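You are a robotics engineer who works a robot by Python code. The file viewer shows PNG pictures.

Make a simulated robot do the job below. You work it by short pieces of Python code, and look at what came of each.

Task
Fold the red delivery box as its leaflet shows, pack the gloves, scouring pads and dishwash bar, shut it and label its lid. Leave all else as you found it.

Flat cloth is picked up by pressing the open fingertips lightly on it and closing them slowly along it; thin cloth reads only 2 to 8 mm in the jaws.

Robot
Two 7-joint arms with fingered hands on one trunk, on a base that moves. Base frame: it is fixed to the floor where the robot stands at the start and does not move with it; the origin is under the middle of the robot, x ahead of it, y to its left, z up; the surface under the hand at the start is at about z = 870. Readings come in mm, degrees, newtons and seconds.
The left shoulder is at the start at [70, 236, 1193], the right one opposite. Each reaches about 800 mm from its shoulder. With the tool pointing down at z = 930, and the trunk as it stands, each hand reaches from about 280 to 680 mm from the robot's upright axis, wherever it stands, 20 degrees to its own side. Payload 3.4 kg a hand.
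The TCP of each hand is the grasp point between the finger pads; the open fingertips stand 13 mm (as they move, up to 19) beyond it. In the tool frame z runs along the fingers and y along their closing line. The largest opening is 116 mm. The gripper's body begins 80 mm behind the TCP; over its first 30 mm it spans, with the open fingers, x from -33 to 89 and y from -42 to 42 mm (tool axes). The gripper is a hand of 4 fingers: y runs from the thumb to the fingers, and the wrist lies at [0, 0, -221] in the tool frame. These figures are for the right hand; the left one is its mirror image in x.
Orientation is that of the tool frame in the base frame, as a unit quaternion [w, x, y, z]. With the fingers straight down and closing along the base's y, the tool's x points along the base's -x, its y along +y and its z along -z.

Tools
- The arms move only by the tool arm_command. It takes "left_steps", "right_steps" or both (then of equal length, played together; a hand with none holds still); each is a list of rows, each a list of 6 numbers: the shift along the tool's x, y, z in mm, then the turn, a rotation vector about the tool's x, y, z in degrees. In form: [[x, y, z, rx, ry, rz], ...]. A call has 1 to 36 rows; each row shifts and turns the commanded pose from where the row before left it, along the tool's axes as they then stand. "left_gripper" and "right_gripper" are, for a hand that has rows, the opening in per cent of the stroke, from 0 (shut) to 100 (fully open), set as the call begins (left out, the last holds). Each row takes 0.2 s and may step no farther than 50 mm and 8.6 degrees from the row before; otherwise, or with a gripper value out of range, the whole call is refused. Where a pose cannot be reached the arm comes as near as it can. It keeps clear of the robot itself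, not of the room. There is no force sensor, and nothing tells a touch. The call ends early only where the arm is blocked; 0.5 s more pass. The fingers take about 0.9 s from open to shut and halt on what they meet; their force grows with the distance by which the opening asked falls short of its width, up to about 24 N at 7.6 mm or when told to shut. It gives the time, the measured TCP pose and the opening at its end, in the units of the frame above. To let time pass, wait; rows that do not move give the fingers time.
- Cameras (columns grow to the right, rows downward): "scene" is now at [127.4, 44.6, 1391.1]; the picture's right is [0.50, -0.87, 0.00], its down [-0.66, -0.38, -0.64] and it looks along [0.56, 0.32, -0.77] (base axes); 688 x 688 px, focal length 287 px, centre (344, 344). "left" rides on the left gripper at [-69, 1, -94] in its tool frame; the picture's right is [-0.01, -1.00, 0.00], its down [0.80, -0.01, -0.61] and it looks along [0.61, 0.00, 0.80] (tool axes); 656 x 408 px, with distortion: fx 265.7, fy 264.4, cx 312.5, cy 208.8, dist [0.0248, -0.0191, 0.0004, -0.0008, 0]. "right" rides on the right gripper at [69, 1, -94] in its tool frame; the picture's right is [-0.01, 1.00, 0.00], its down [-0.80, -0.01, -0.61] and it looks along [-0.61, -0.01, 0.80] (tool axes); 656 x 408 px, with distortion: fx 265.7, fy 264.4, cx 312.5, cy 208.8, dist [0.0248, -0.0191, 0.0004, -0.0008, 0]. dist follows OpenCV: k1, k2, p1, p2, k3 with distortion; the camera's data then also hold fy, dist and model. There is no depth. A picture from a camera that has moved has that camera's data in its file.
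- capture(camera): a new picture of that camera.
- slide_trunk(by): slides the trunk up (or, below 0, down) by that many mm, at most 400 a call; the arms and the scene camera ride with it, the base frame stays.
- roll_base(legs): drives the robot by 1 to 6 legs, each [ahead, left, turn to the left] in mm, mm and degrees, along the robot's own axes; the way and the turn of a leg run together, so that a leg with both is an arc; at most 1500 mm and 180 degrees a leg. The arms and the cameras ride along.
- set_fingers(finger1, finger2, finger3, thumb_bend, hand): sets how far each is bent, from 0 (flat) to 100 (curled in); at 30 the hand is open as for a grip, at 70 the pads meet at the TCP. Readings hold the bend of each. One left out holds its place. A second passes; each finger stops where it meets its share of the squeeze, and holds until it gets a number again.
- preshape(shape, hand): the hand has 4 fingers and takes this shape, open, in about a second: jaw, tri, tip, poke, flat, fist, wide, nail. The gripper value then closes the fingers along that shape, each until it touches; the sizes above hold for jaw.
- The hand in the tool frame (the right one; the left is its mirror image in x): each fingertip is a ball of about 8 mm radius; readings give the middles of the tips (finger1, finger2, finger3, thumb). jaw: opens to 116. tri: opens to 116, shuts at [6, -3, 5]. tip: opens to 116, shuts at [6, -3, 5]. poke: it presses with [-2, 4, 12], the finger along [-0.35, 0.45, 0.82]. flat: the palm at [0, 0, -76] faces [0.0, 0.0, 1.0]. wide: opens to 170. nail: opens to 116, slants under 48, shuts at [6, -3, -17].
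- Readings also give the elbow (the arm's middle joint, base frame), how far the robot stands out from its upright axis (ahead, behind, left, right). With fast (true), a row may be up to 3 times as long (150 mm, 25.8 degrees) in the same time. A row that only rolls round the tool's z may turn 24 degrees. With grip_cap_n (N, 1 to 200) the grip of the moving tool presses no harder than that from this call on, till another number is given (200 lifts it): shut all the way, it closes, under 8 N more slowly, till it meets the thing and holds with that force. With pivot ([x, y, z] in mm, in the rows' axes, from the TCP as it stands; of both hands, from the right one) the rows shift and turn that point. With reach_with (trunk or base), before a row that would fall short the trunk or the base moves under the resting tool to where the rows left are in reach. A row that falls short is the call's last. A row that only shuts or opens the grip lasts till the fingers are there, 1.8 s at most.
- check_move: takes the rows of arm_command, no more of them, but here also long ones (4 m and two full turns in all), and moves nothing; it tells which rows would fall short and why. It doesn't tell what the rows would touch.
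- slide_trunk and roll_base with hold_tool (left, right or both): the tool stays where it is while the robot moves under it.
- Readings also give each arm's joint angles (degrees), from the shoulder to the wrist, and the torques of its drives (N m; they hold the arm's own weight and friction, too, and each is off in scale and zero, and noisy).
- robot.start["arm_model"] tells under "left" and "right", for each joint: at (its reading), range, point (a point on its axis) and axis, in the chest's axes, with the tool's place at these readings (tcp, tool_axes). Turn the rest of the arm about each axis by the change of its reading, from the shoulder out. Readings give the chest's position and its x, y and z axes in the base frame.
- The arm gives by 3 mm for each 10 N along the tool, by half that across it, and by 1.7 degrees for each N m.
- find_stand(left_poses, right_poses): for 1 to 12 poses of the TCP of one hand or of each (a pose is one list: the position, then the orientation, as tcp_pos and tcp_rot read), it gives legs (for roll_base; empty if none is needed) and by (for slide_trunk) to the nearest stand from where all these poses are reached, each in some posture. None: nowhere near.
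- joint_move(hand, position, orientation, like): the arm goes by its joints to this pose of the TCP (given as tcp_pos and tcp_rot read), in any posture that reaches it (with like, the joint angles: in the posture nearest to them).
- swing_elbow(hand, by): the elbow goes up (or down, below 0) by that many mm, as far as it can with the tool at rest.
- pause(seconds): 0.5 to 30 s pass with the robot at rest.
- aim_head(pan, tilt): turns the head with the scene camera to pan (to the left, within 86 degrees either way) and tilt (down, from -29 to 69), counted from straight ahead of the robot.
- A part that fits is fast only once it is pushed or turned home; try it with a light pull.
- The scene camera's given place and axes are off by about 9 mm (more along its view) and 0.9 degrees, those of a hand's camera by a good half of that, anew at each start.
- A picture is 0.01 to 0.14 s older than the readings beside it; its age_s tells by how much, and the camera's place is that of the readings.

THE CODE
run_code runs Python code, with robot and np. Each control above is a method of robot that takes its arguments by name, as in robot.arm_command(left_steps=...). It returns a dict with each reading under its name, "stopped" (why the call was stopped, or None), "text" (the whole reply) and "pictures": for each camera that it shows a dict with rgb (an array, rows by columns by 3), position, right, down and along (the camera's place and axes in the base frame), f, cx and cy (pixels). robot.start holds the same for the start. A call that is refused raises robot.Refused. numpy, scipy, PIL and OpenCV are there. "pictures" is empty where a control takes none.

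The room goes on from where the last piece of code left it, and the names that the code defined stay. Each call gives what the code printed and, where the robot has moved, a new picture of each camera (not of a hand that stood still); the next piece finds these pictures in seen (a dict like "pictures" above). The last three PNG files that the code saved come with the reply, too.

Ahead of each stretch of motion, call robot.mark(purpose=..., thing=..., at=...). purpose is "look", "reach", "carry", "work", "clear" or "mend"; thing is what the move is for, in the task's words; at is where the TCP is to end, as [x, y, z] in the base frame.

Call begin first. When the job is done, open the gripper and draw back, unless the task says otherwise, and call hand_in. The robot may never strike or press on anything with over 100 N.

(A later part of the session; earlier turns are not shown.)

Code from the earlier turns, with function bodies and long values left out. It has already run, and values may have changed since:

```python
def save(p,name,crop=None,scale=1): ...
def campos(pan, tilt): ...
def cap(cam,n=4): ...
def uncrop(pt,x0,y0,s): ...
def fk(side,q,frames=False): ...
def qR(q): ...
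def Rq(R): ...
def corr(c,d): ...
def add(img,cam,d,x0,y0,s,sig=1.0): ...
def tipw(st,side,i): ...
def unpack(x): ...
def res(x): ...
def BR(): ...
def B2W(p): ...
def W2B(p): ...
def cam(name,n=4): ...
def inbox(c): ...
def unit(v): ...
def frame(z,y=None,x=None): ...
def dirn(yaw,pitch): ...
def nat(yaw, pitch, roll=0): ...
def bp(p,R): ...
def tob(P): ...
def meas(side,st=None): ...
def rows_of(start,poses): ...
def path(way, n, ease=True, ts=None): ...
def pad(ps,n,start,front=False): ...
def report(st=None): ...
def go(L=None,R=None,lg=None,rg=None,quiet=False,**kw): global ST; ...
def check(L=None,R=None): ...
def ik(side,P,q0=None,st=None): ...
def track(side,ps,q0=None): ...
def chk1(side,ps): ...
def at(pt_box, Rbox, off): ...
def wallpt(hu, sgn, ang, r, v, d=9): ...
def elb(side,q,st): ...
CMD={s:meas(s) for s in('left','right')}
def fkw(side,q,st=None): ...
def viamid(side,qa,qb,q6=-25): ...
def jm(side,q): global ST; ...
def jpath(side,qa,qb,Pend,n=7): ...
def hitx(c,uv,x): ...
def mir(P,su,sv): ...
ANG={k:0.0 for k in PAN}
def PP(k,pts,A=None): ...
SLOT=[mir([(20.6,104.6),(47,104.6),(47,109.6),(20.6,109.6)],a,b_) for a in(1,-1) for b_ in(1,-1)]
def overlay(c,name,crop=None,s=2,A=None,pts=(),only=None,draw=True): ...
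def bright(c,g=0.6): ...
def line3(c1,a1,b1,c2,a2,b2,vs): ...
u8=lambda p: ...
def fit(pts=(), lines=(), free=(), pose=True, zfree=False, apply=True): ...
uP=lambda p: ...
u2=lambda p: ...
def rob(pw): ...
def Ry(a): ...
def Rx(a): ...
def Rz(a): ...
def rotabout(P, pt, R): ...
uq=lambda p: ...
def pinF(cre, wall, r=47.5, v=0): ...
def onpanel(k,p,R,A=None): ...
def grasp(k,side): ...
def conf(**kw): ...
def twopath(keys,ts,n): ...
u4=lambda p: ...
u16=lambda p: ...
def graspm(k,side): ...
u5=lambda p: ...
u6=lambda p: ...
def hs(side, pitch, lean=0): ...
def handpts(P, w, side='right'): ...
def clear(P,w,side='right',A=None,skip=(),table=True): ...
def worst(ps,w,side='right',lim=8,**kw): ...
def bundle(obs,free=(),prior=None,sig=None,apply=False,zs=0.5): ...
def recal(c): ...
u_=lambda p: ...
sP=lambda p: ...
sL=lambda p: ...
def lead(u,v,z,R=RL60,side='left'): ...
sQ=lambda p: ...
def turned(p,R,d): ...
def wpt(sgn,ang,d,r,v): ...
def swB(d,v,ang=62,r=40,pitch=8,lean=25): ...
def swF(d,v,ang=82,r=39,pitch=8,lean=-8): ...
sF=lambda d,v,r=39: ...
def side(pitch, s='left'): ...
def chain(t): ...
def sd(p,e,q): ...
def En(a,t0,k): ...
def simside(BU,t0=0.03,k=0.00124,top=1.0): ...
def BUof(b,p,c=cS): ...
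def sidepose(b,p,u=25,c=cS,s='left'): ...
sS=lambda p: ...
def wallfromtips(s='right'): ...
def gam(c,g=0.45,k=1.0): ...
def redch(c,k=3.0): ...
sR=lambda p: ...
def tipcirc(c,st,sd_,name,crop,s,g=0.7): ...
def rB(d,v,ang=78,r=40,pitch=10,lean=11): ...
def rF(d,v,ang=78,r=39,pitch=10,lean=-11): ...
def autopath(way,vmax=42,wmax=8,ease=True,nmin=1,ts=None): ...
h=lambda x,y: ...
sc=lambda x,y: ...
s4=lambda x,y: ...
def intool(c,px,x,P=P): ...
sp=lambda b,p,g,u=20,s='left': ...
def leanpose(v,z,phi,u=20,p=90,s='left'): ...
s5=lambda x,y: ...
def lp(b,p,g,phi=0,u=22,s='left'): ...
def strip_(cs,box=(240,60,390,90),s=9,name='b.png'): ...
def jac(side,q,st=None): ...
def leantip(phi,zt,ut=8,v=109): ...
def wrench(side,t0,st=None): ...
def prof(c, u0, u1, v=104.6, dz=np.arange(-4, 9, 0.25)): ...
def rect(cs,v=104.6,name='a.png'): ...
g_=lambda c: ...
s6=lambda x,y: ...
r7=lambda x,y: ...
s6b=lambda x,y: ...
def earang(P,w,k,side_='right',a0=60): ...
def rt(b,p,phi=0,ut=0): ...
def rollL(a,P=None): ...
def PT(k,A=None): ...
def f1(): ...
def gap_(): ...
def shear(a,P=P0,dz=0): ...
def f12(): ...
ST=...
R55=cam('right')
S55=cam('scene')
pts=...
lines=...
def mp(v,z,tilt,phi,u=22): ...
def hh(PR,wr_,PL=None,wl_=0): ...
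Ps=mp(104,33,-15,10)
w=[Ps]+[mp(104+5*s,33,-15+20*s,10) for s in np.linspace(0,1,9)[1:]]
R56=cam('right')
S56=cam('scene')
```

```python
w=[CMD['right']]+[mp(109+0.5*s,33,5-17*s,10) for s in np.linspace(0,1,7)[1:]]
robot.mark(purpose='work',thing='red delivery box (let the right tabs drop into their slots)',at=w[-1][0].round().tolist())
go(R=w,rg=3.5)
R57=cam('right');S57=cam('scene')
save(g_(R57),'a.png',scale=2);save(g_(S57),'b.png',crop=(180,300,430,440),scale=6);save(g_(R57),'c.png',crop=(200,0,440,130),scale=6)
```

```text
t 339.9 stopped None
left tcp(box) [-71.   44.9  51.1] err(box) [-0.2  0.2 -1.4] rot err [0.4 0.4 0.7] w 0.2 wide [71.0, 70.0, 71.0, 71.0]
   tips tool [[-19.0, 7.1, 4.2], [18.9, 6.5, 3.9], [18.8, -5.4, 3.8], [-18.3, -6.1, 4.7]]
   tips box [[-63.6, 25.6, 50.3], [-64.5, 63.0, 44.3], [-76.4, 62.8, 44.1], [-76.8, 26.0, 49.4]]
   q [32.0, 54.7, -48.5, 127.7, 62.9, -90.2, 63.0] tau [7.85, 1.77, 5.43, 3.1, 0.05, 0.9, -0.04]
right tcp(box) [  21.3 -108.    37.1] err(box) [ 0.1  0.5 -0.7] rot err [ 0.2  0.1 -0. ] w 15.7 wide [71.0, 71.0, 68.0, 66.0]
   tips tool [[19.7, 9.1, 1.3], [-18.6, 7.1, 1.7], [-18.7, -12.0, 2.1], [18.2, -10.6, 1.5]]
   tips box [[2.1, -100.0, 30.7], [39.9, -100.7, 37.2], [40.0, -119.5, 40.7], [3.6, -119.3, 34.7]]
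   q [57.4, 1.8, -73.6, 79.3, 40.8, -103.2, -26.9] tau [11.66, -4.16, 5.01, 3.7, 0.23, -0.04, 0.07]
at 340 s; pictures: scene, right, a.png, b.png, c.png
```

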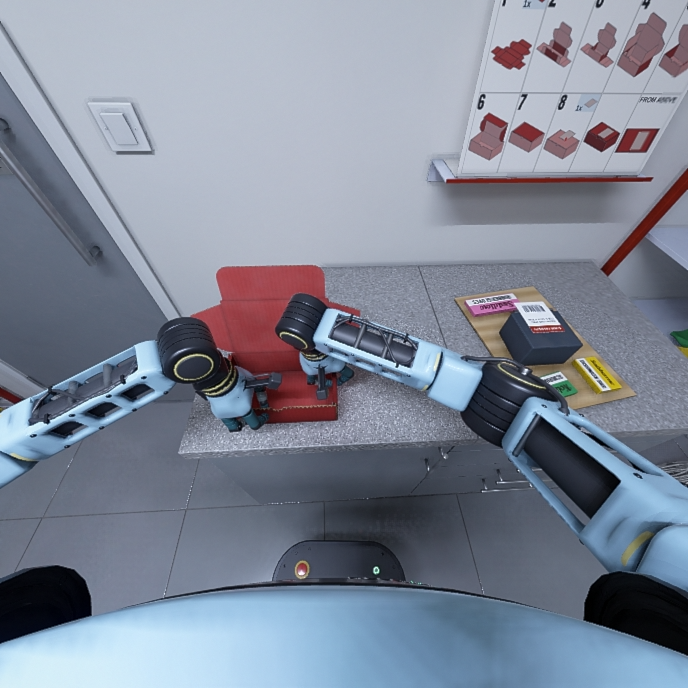

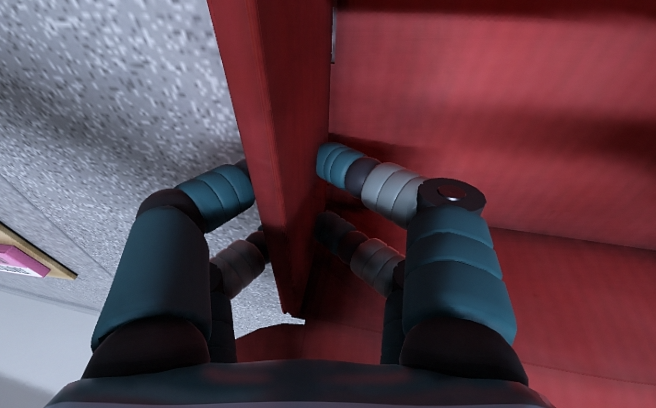

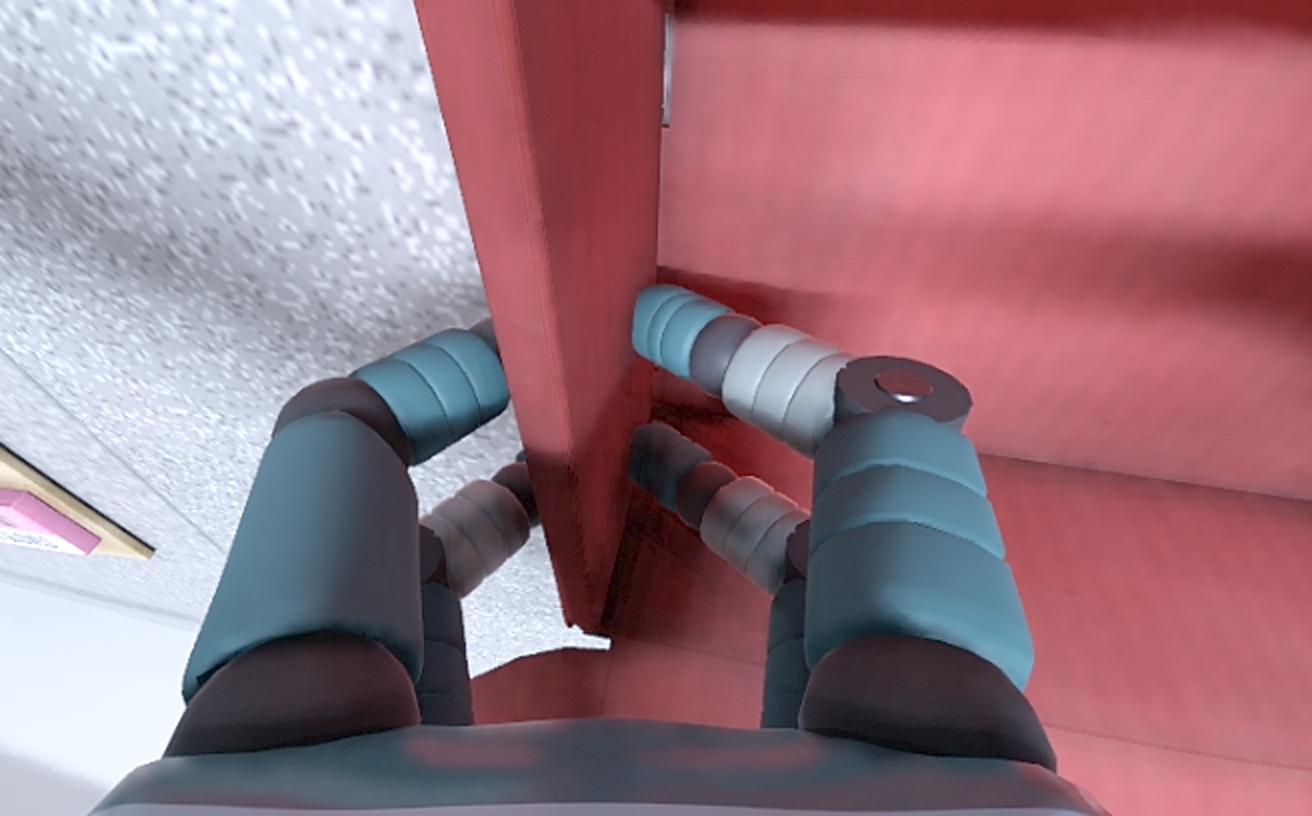

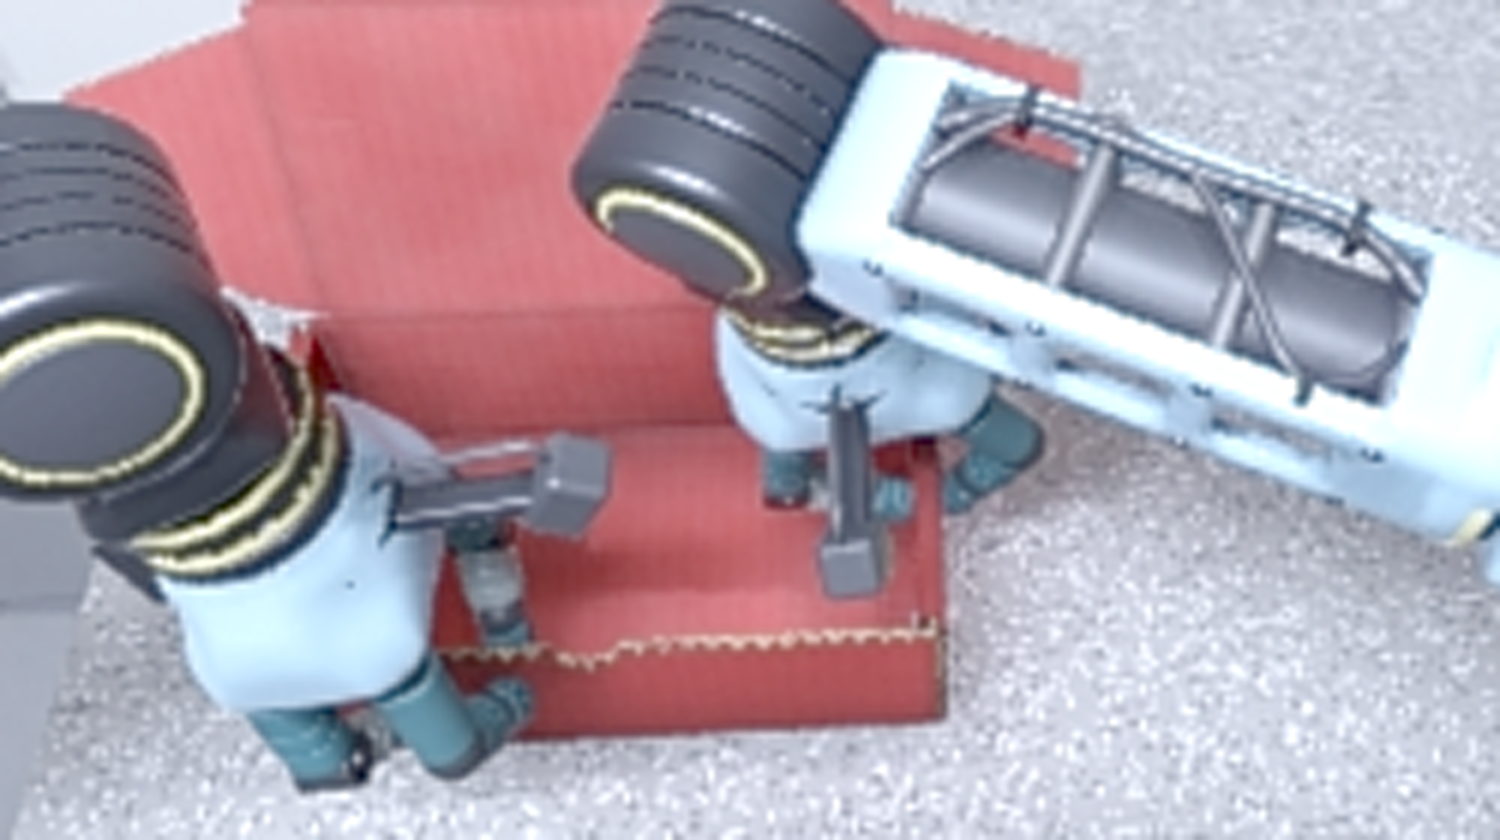

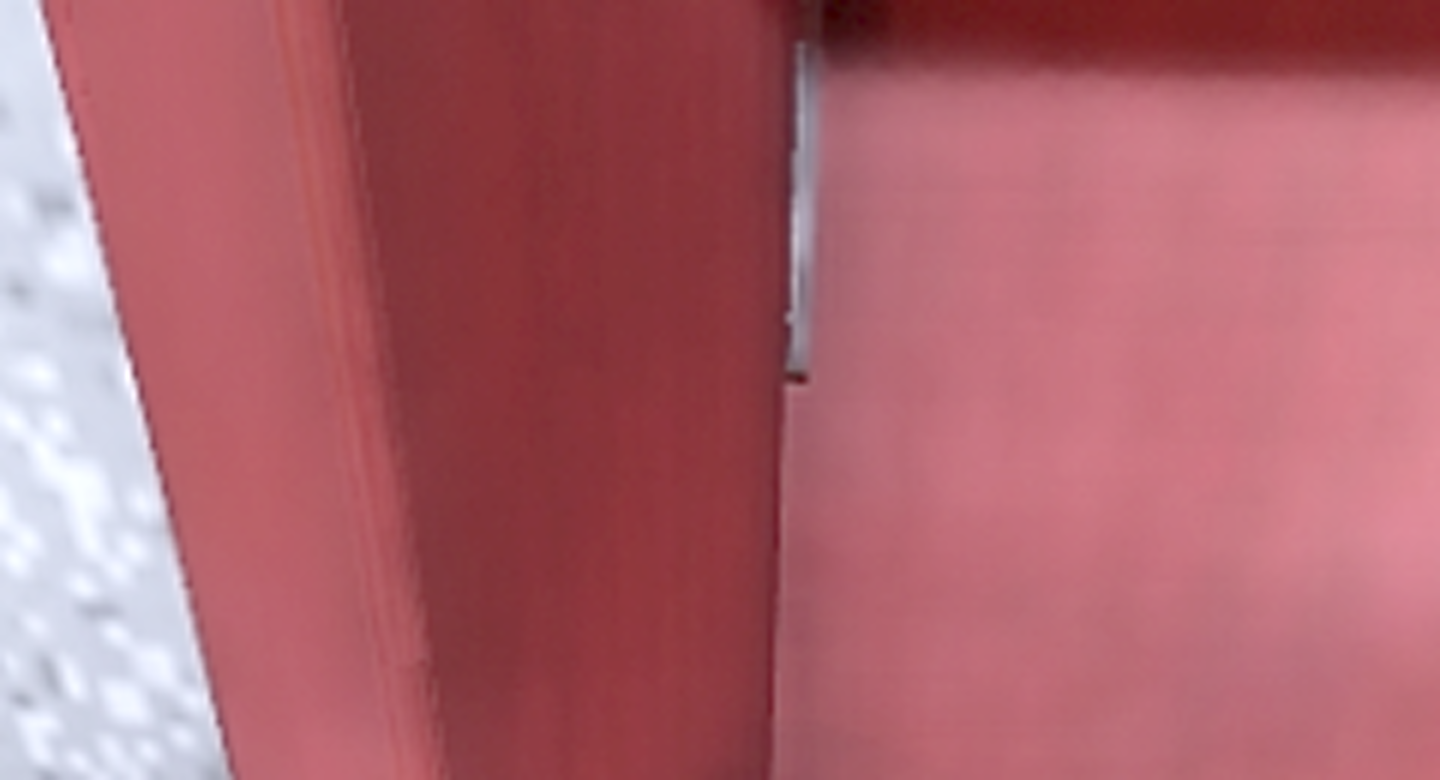

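```python
a=np.array(g_(R56))[295:335,290:345];b=np.array(g_(R57))[295:335,265:320]
save(np.concatenate([a,b],1),'a.png',scale=13)
ANG.update(outR=90,stripR=90,inR=90,back=87,lid=-13)
pts=[(R57,'lid',(139.5,-102.5),h(610,645)),(S57,'lid',(262,102.5),s6b(243,10)),(S57,'wingR',(232,-166),s6b(1080,68)),(S57,'outR',(-65.3,-113.2,-2),s6b(945,717)),(S57,'front',(-126,0),s6b(592,663)),
(R57,'bottom',(-21,-104.6),np.array([200+812/6,378/6])),(R57,'outR',(65.3,-187,-2),h(566,626))]
lines=[(R57,'bottom',(63.7,-110),(63.7,110),h(1000,459)),(R57,'bottom',(63.7,-110),(63.7,110),h(1300,498)),(R57,'bottom',(-60,-104.6),(60,-104.6),np.array([200+822/6,45/6])),(R57,'outR',(-65.3,-187,-2),(65.3,-187,-2),h(416,5))]
fit(pts,lines,free=('outR','back','lid','front'),apply=True)
overlay(R57,'b.png',s=2)
print(np.array(SLOT))
```

```text
shift(box) [-0.4 -0.7  0. ] turn -0.53 {'outR': np.float64(89.9), 'back': np.float64(87.6), 'lid': np.float64(-10.2), 'front': np.float64(82.8)}
 res [ 1.2 -0.1  0.3  0.3  1.8 -0.3  1.8 -0.8  1.1  0.1 -0.4  0.1 -0.2 -0.9  0.6 -0.8  0.4  0.1]
{'o': array([562.5, 468.3, 870.2]), 'th': np.float64(-10.351082221763962)}
[[[  20.6  104.6]
  [  47.   104.6]
  [  47.   109.6]
  [  20.6  109.6]]

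 [[  20.6 -104.6]
  [  47.  -104.6]
  [  47.  -109.6]
  [  20.6 -109.6]]

 [[ -20.6  104.6]
  [ -47.   104.6]
  [ -47.   109.6]
  [ -20.6  109.6]]

 [[ -20.6 -104.6]
  [ -47.  -104.6]
  [ -47.  -109.6]
  [ -20.6 -109.6]]]
at 340 s; pictures: a.png, b.png
```

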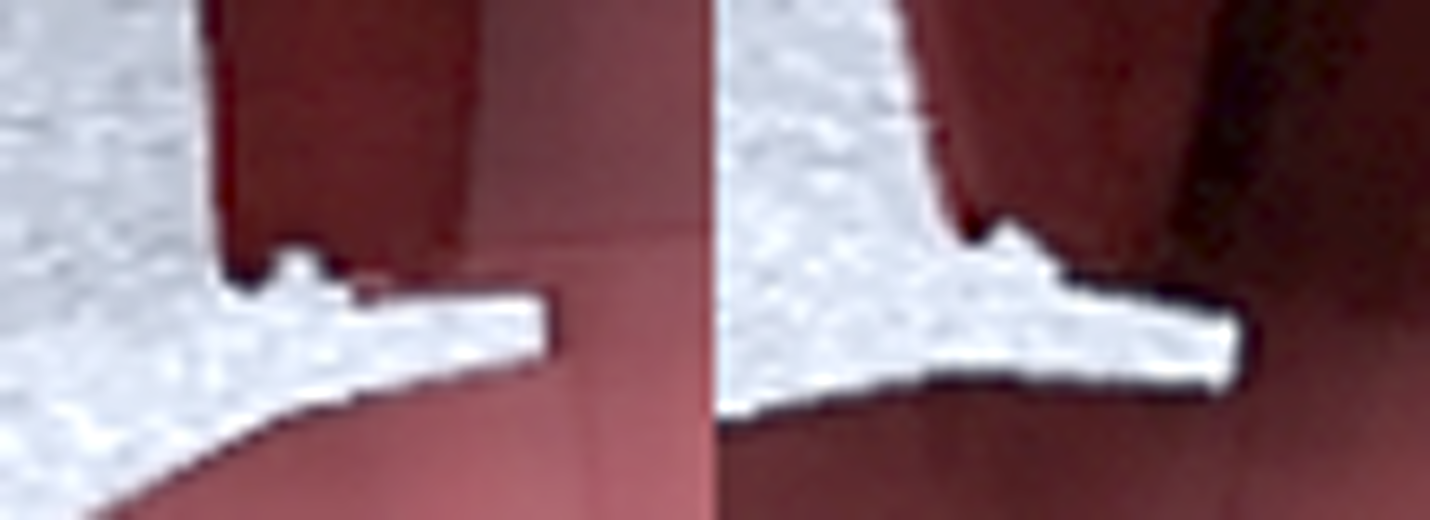

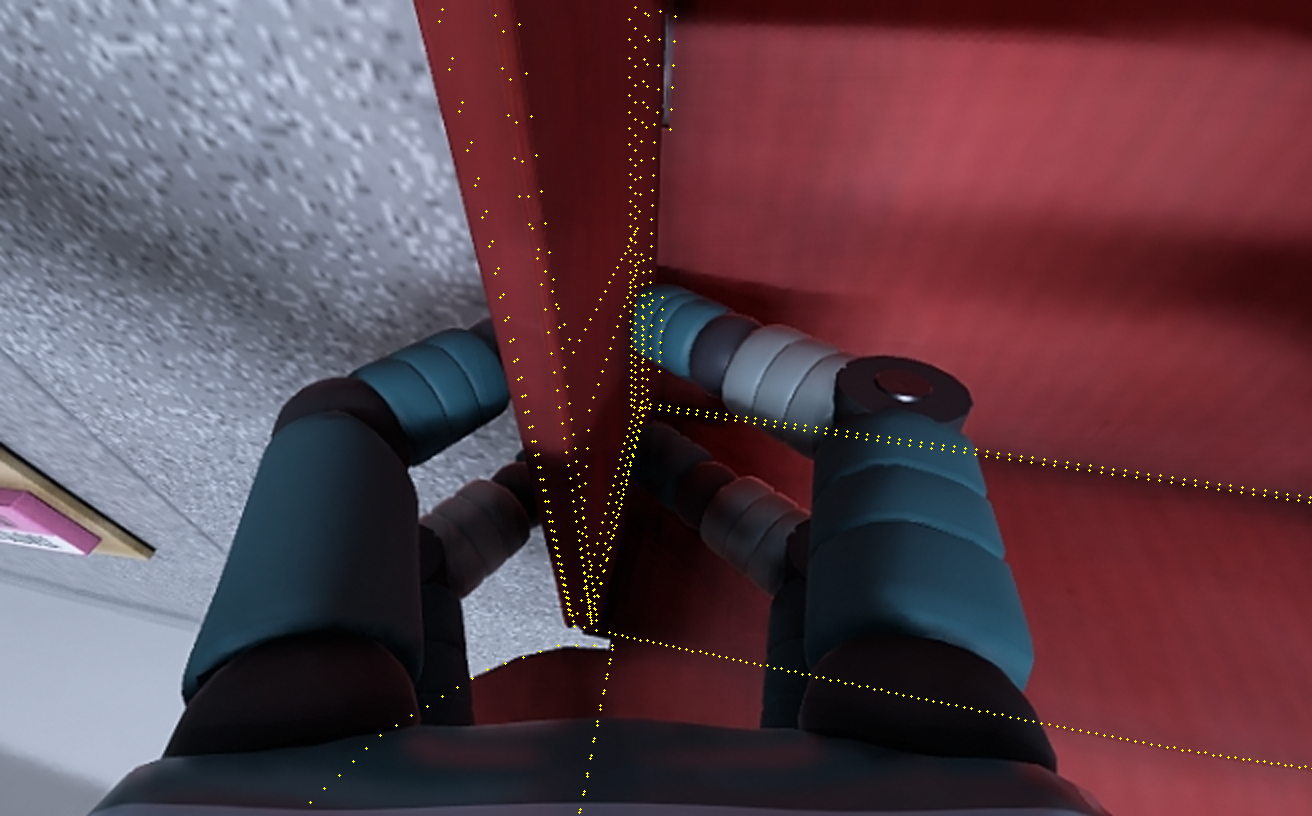

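```python
robot.mark(purpose='work',thing='red delivery box (ease the pinch to try the right tabs)',at=CMD['right'][0].round().tolist())
go(R=[CMD['right']],rg=13)
R58=cam('right');S58=cam('scene')
save(g_(R58),'a.png',scale=2);save(g_(S58),'b.png',crop=(280,330,380,430),scale=10);save(g_(R58),'c.png',crop=(200,0,440,130),scale=6)
```

```text
t 341.0 stopped None
left tcp(box) [-71.4  44.9  51.9] err(box) [-0.6  0.2 -0.6] rot err [0.2 0.1 0.5] w 0.2 wide [71.0, 70.0, 71.0, 71.0]
   tips tool [[-19.0, 7.1, 4.2], [18.9, 6.5, 3.9], [18.8, -5.4, 3.8], [-18.1, -5.6, 4.3]]
   tips box [[-63.9, 25.6, 51.2], [-65.0, 63.0, 45.1], [-76.9, 62.7, 44.8], [-76.6, 26.3, 50.5]]
   q [32.1, 54.6, -48.5, 127.6, 62.9, -90.2, 63.0] tau [7.16, 2.82, 5.12, 2.87, 0.13, 0.53, -0.06]
right tcp(box) [  22.4 -106.8   37.2] err(box) [-0.1  0.7 -0.6] rot err [-0.2  0.   0.2] w 20.3 wide [68.0, 69.0, 65.0, 64.0]
   tips tool [[19.3, 12.2, 0.8], [-18.3, 11.3, 0.8], [-19.5, -16.5, 2.8], [18.4, -14.2, 2.7]]
   tips box [[3.4, -96.0, 30.6], [40.4, -95.0, 37.1], [42.3, -122.5, 41.3], [4.9, -122.1, 34.5]]
   q [57.5, 1.6, -73.8, 79.2, 40.6, -103.3, -26.8] tau [11.87, -2.6, 5.62, 3.53, 0.05, -0.11, 0.06]
at 341 s; pictures: scene, right, a.png, b.png, c.png
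```

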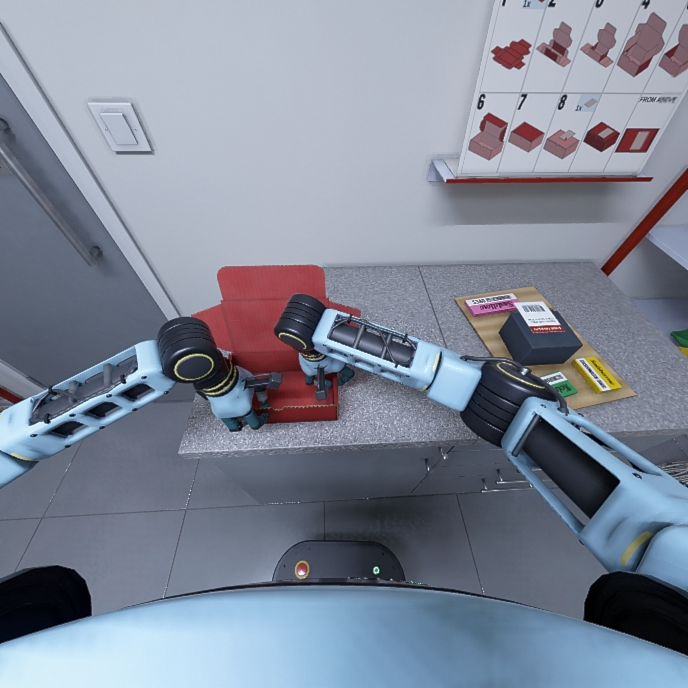

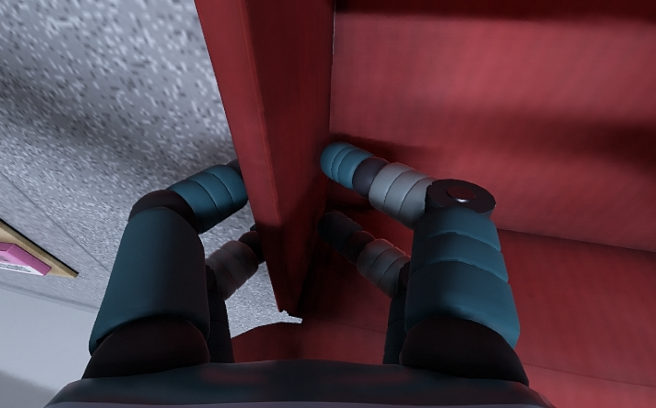

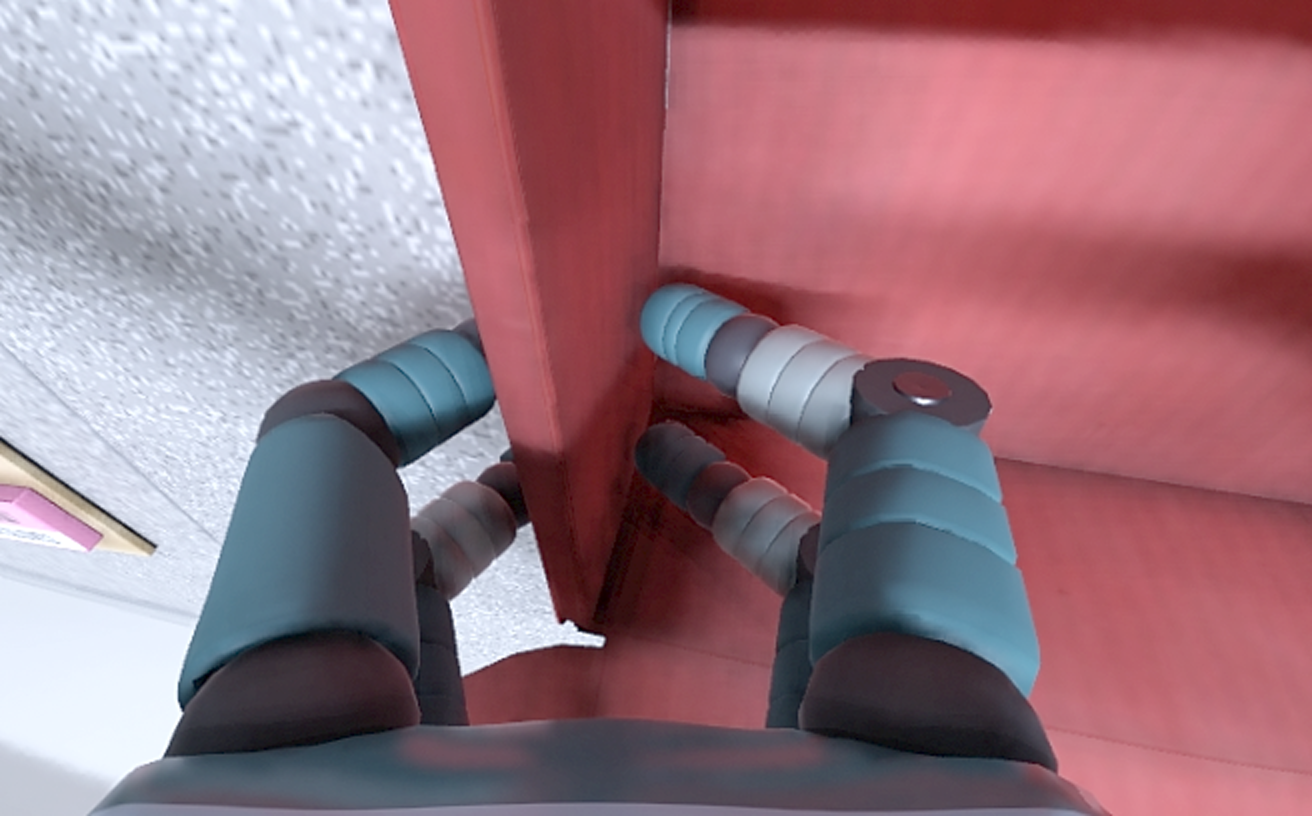

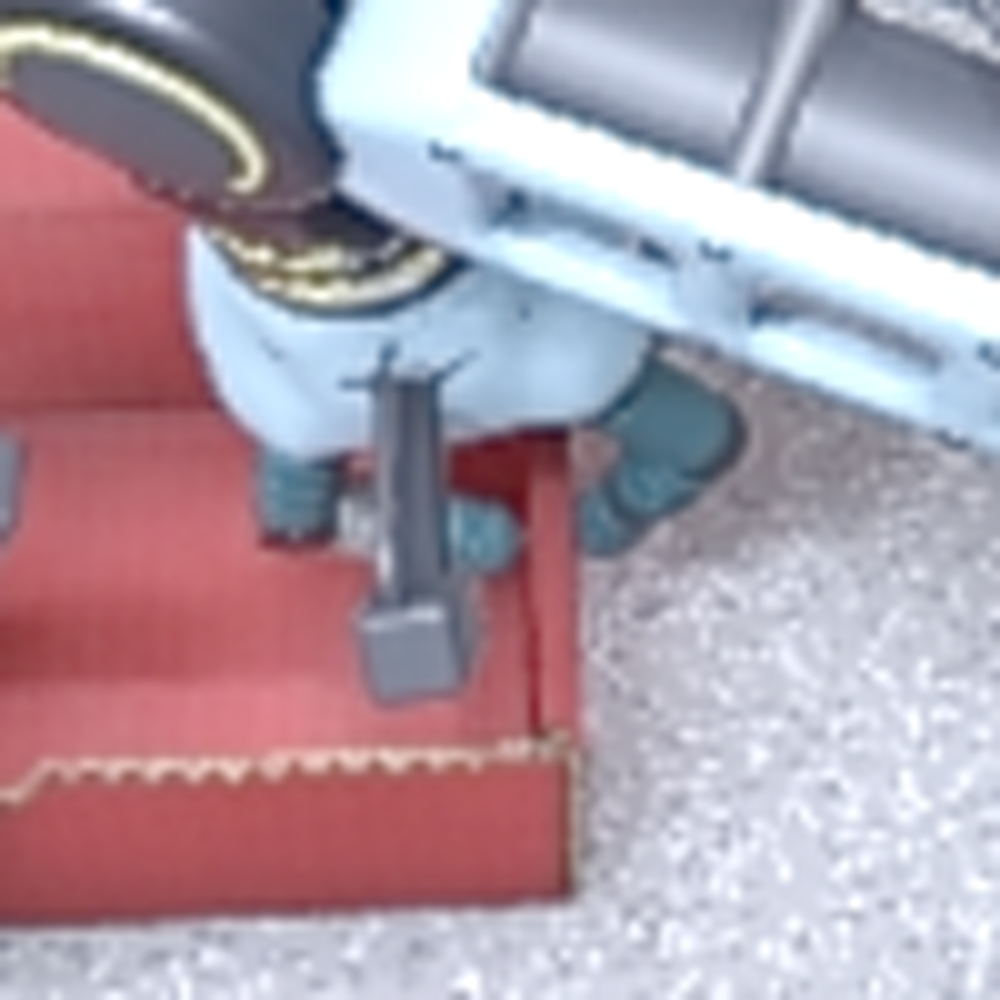

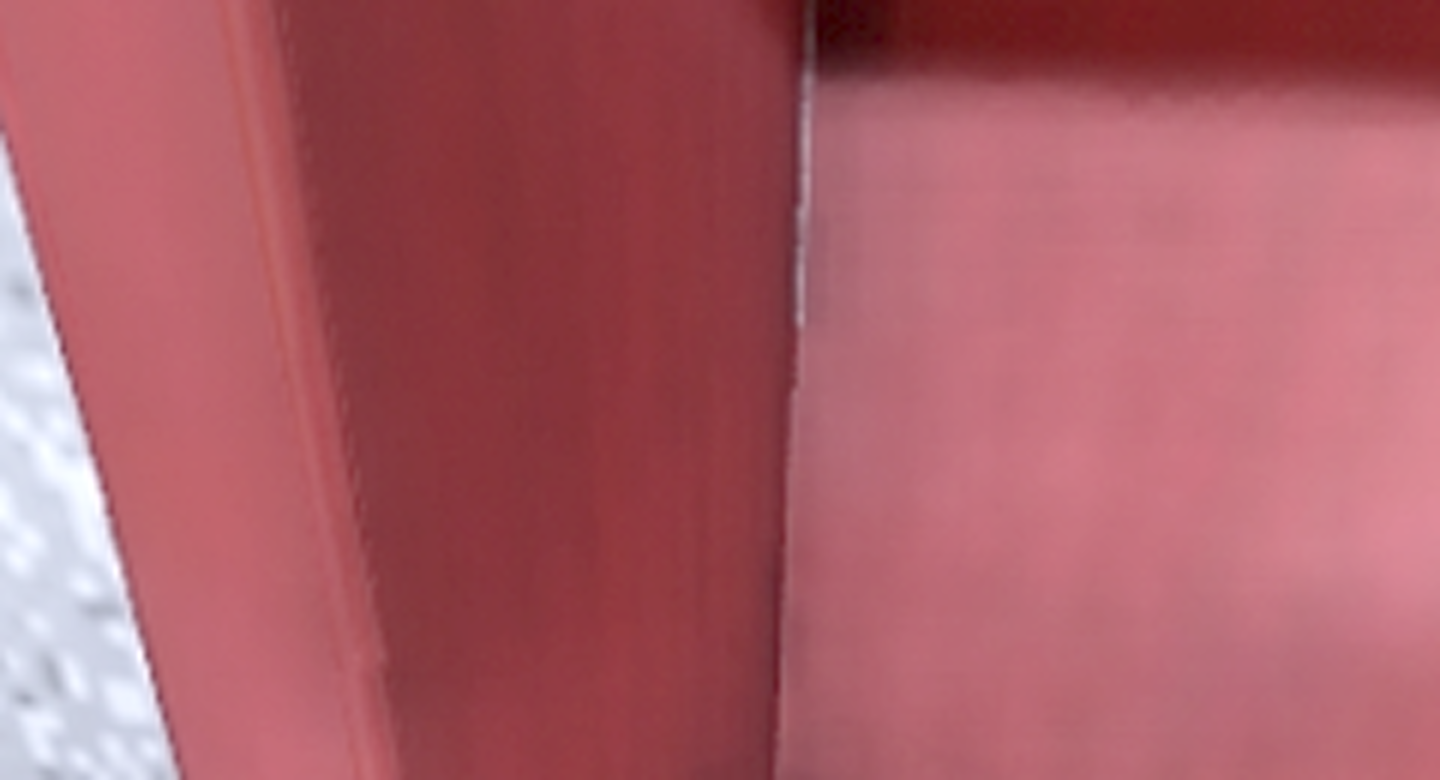

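```python
Pt=mp(110.8,71.5,0,53,u=21)
w=autopath([CMD['right'],mp(110.3,50,-4,30,u=21.5),Pt],vmax=10,wmax=7)
print(len(w),chk1('right',w))
robot.mark(purpose='reach',thing='red delivery box (top of the right inner wall)',at=Pt[0].round().tolist())
go(R=w)
R59=cam('right');S59=cam('scene')
save(g_(R59),'a.png',crop=(180,140,420,260),scale=6);save(g_(S59),'b.png',crop=(180,300,430,440),scale=6)
```

```text
9 every row is in reach
t 343.4 stopped None
left tcp(box) [-71.4  44.5  51.8] err(box) [-0.7 -0.3 -0.7] rot err [0.3 0.3 0.3] w 0.2 wide [71.0, 70.0, 72.0, 71.0]
   tips tool [[-19.0, 7.1, 4.2], [18.9, 6.5, 3.9], [18.8, -5.4, 3.8], [-18.1, -5.6, 4.3]]
   tips box [[-64.0, 25.2, 51.1], [-65.0, 62.6, 45.0], [-76.9, 62.3, 44.7], [-76.7, 25.9, 50.4]]
   q [32.1, 54.6, -48.5, 127.5, 62.9, -90.2, 62.9] tau [7.23, 3.42, 5.14, 2.72, 0.09, 0.21, -0.03]
right tcp(box) [  18.1 -109.4   74.2] err(box) [ 1.1  1.4 -0.3] rot err [ 0.1  0.2 -0.1] w 22.2 wide [63.0, 64.0, 63.0, 62.0]
   tips tool [[18.6, 17.8, 4.1], [-19.7, 18.0, 3.8], [-19.6, -17.4, 4.3], [17.6, -18.0, 4.3]]
   tips box [[10.1, -91.6, 56.9], [33.1, -91.4, 87.6], [33.3, -126.8, 87.2], [10.8, -127.4, 57.6]]
   q [52.4, 18.9, -89.6, 113.2, -0.4, -91.7, -2.3] tau [8.91, -0.54, 5.75, 3.46, -0.68, -0.09, 0.11]
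at 343 s; pictures: scene, right, a.png, b.png
```

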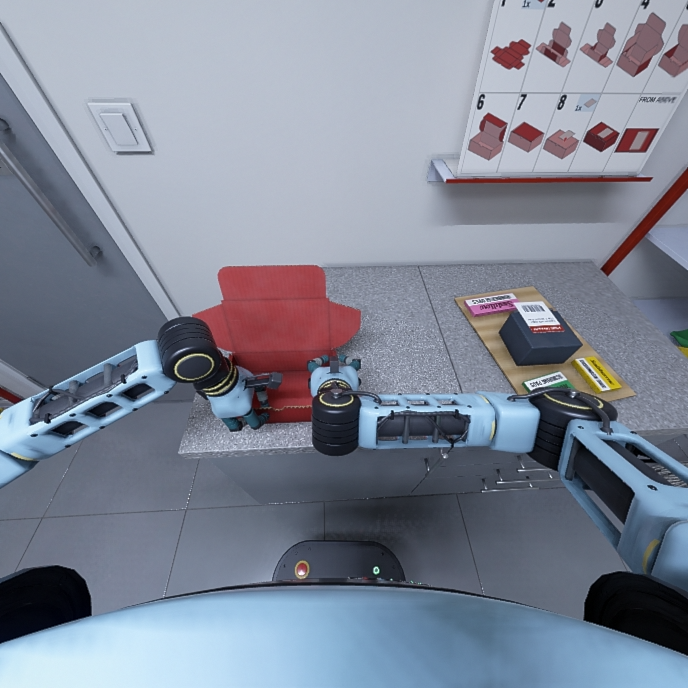

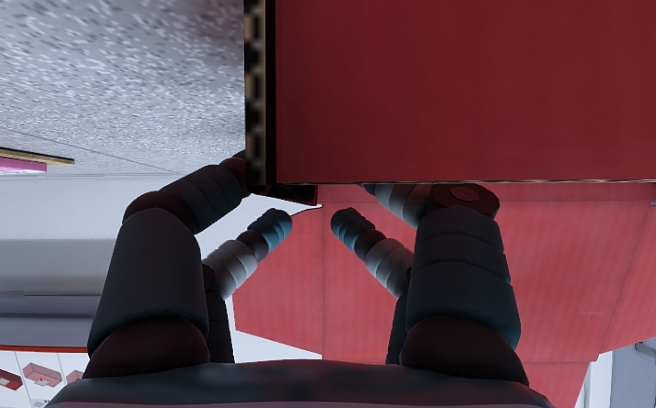

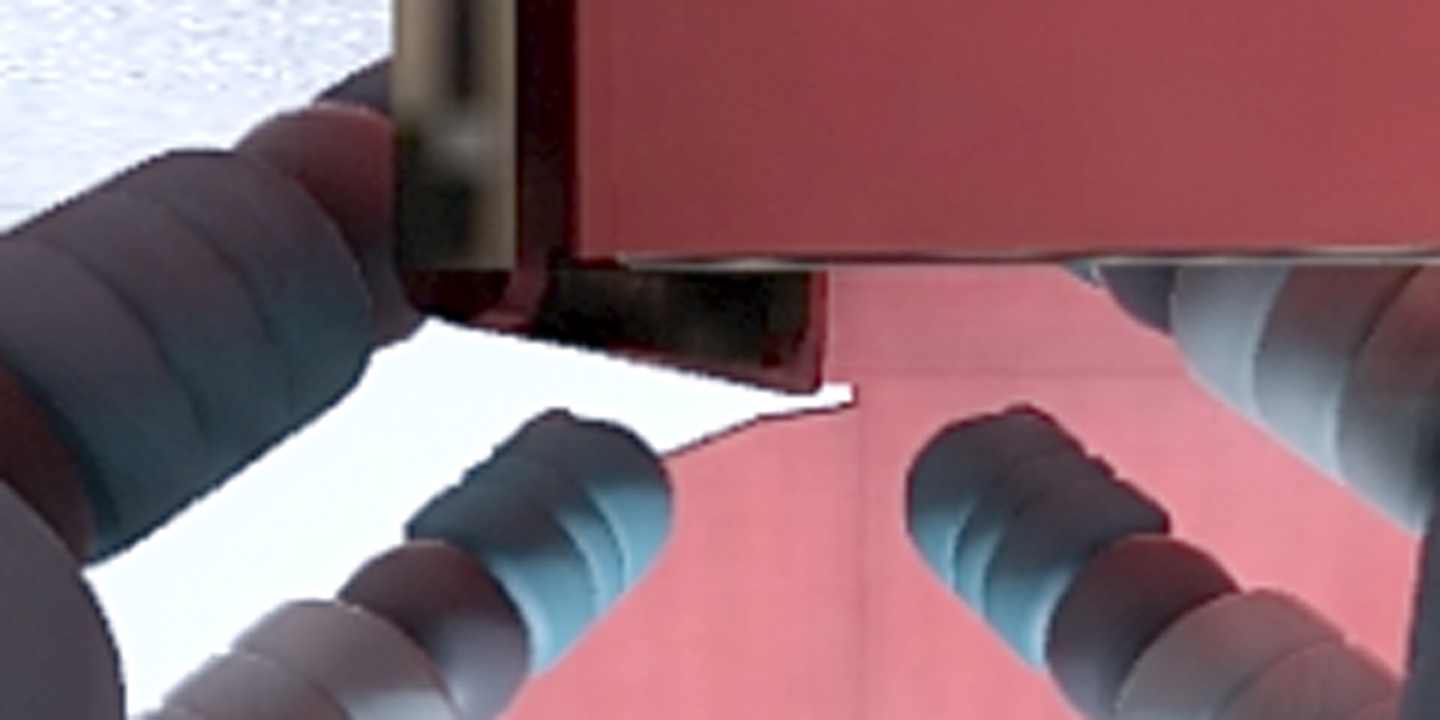

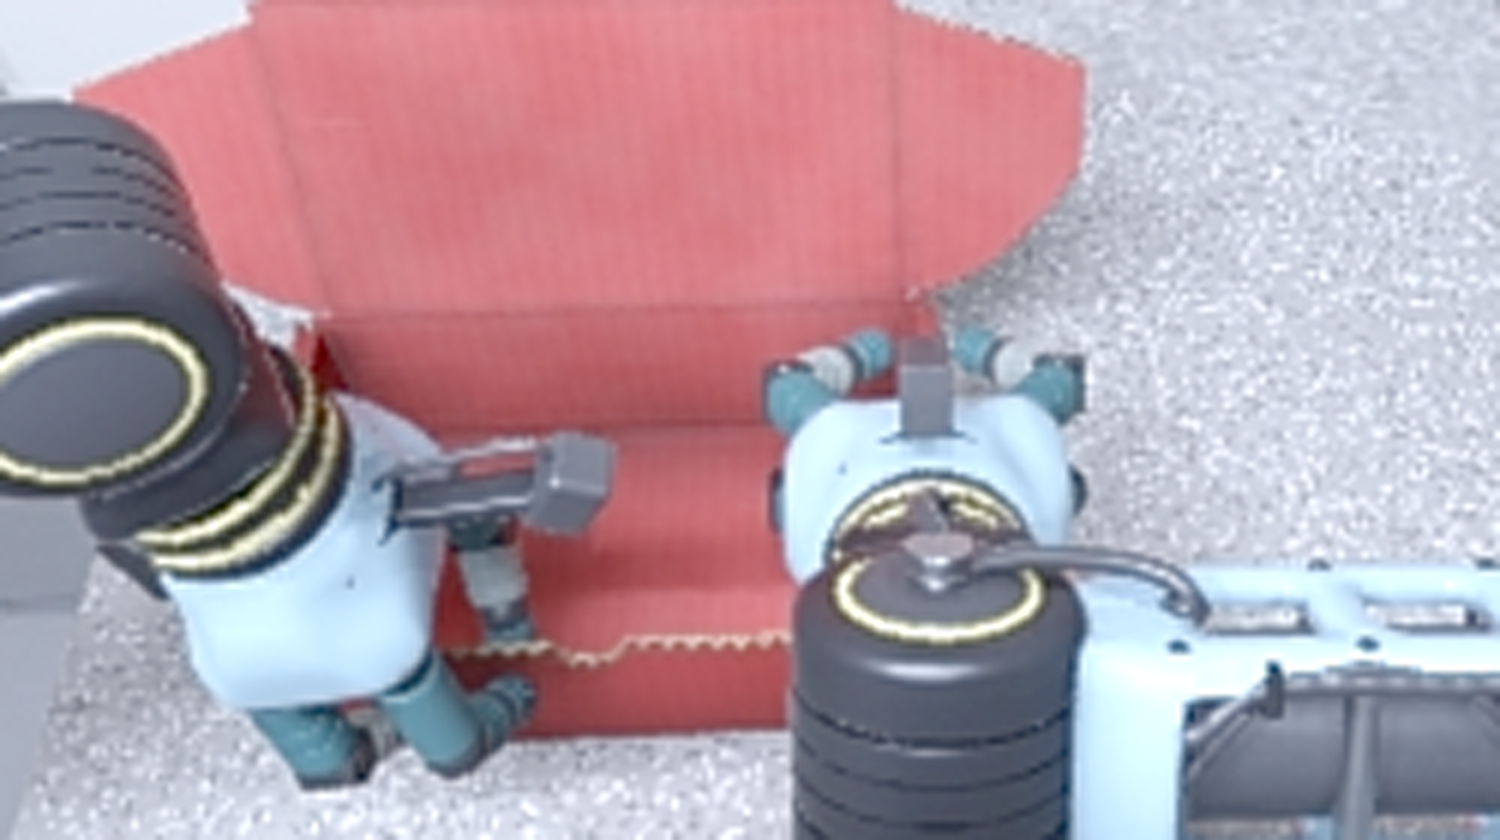

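```python
Pp=mp(110.8,57,0,53,u=21)
robot.mark(purpose='work',thing='red delivery box (press the right inner wall top down so the tabs click)',at=Pp[0].round().tolist())
ST=robot.set_fingers(finger1=68,finger2=54,finger3=76,thumb_bend=66,hand='right');print(f12())
t0R=np.array(ST['right_joint torques'])
go(R=[mp(110.8,z,0,53,u=21) for z in (69,66,63,60,57,57)])
wrench('right',t0R)
R60=cam('right');S60=cam('scene')
save(g_(R60),'a.png',scale=2);save(g_(S60),'b.png',crop=(180,300,430,440),scale=6)
```

```text
([12.3, 31.2, 1.4, -14.7], [68.0, 54.0, 76.0, 66.0], 10.6, 344.4)
t 346.2 stopped None
left tcp(box) [-72.   45.2  52. ] err(box) [-1.2  0.5 -0.5] rot err [0.3 0.3 0.3] w 0.2 wide [71.0, 70.0, 72.0, 71.0]
   tips tool [[-19.0, 7.1, 4.2], [18.9, 6.5, 3.9], [18.8, -5.4, 3.8], [-18.1, -5.6, 4.3]]
   tips box [[-64.5, 25.9, 51.3], [-65.5, 63.3, 45.2], [-77.4, 63.0, 44.9], [-77.2, 26.6, 50.6]]
   q [32.1, 54.4, -48.6, 127.3, 62.9, -90.2, 62.8] tau [7.35, 3.53, 5.11, 2.32, -0.03, -0.12, 0.0]
right tcp(box) [  15.8 -108.6   66. ] err(box) [-1.2  2.2  6. ] rot err [ 0.2 -0.6 -0.1] w 10.2 fingers [68.0, 54.0, 77.0, 66.0]
   tips tool [[19.0, 11.3, 5.3], [-18.9, 31.2, 5.7], [-19.2, 2.8, -3.3], [18.0, -14.7, 4.9]]
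   tips box [[8.8, -97.2, 47.6], [31.6, -77.5, 78.0], [24.6, -105.9, 83.4], [9.0, -123.2, 48.5]]
   q [51.6, 18.8, -90.4, 112.0, -2.1, -90.4, -1.4] tau [2.44, 2.0, -0.16, -0.47, 2.93, -0.73, 0.05]
F [ 0.7  0.3 17.1] M [ 252. -358.  336.]
at 346 s; pictures: scene, right, a.png, b.png
```

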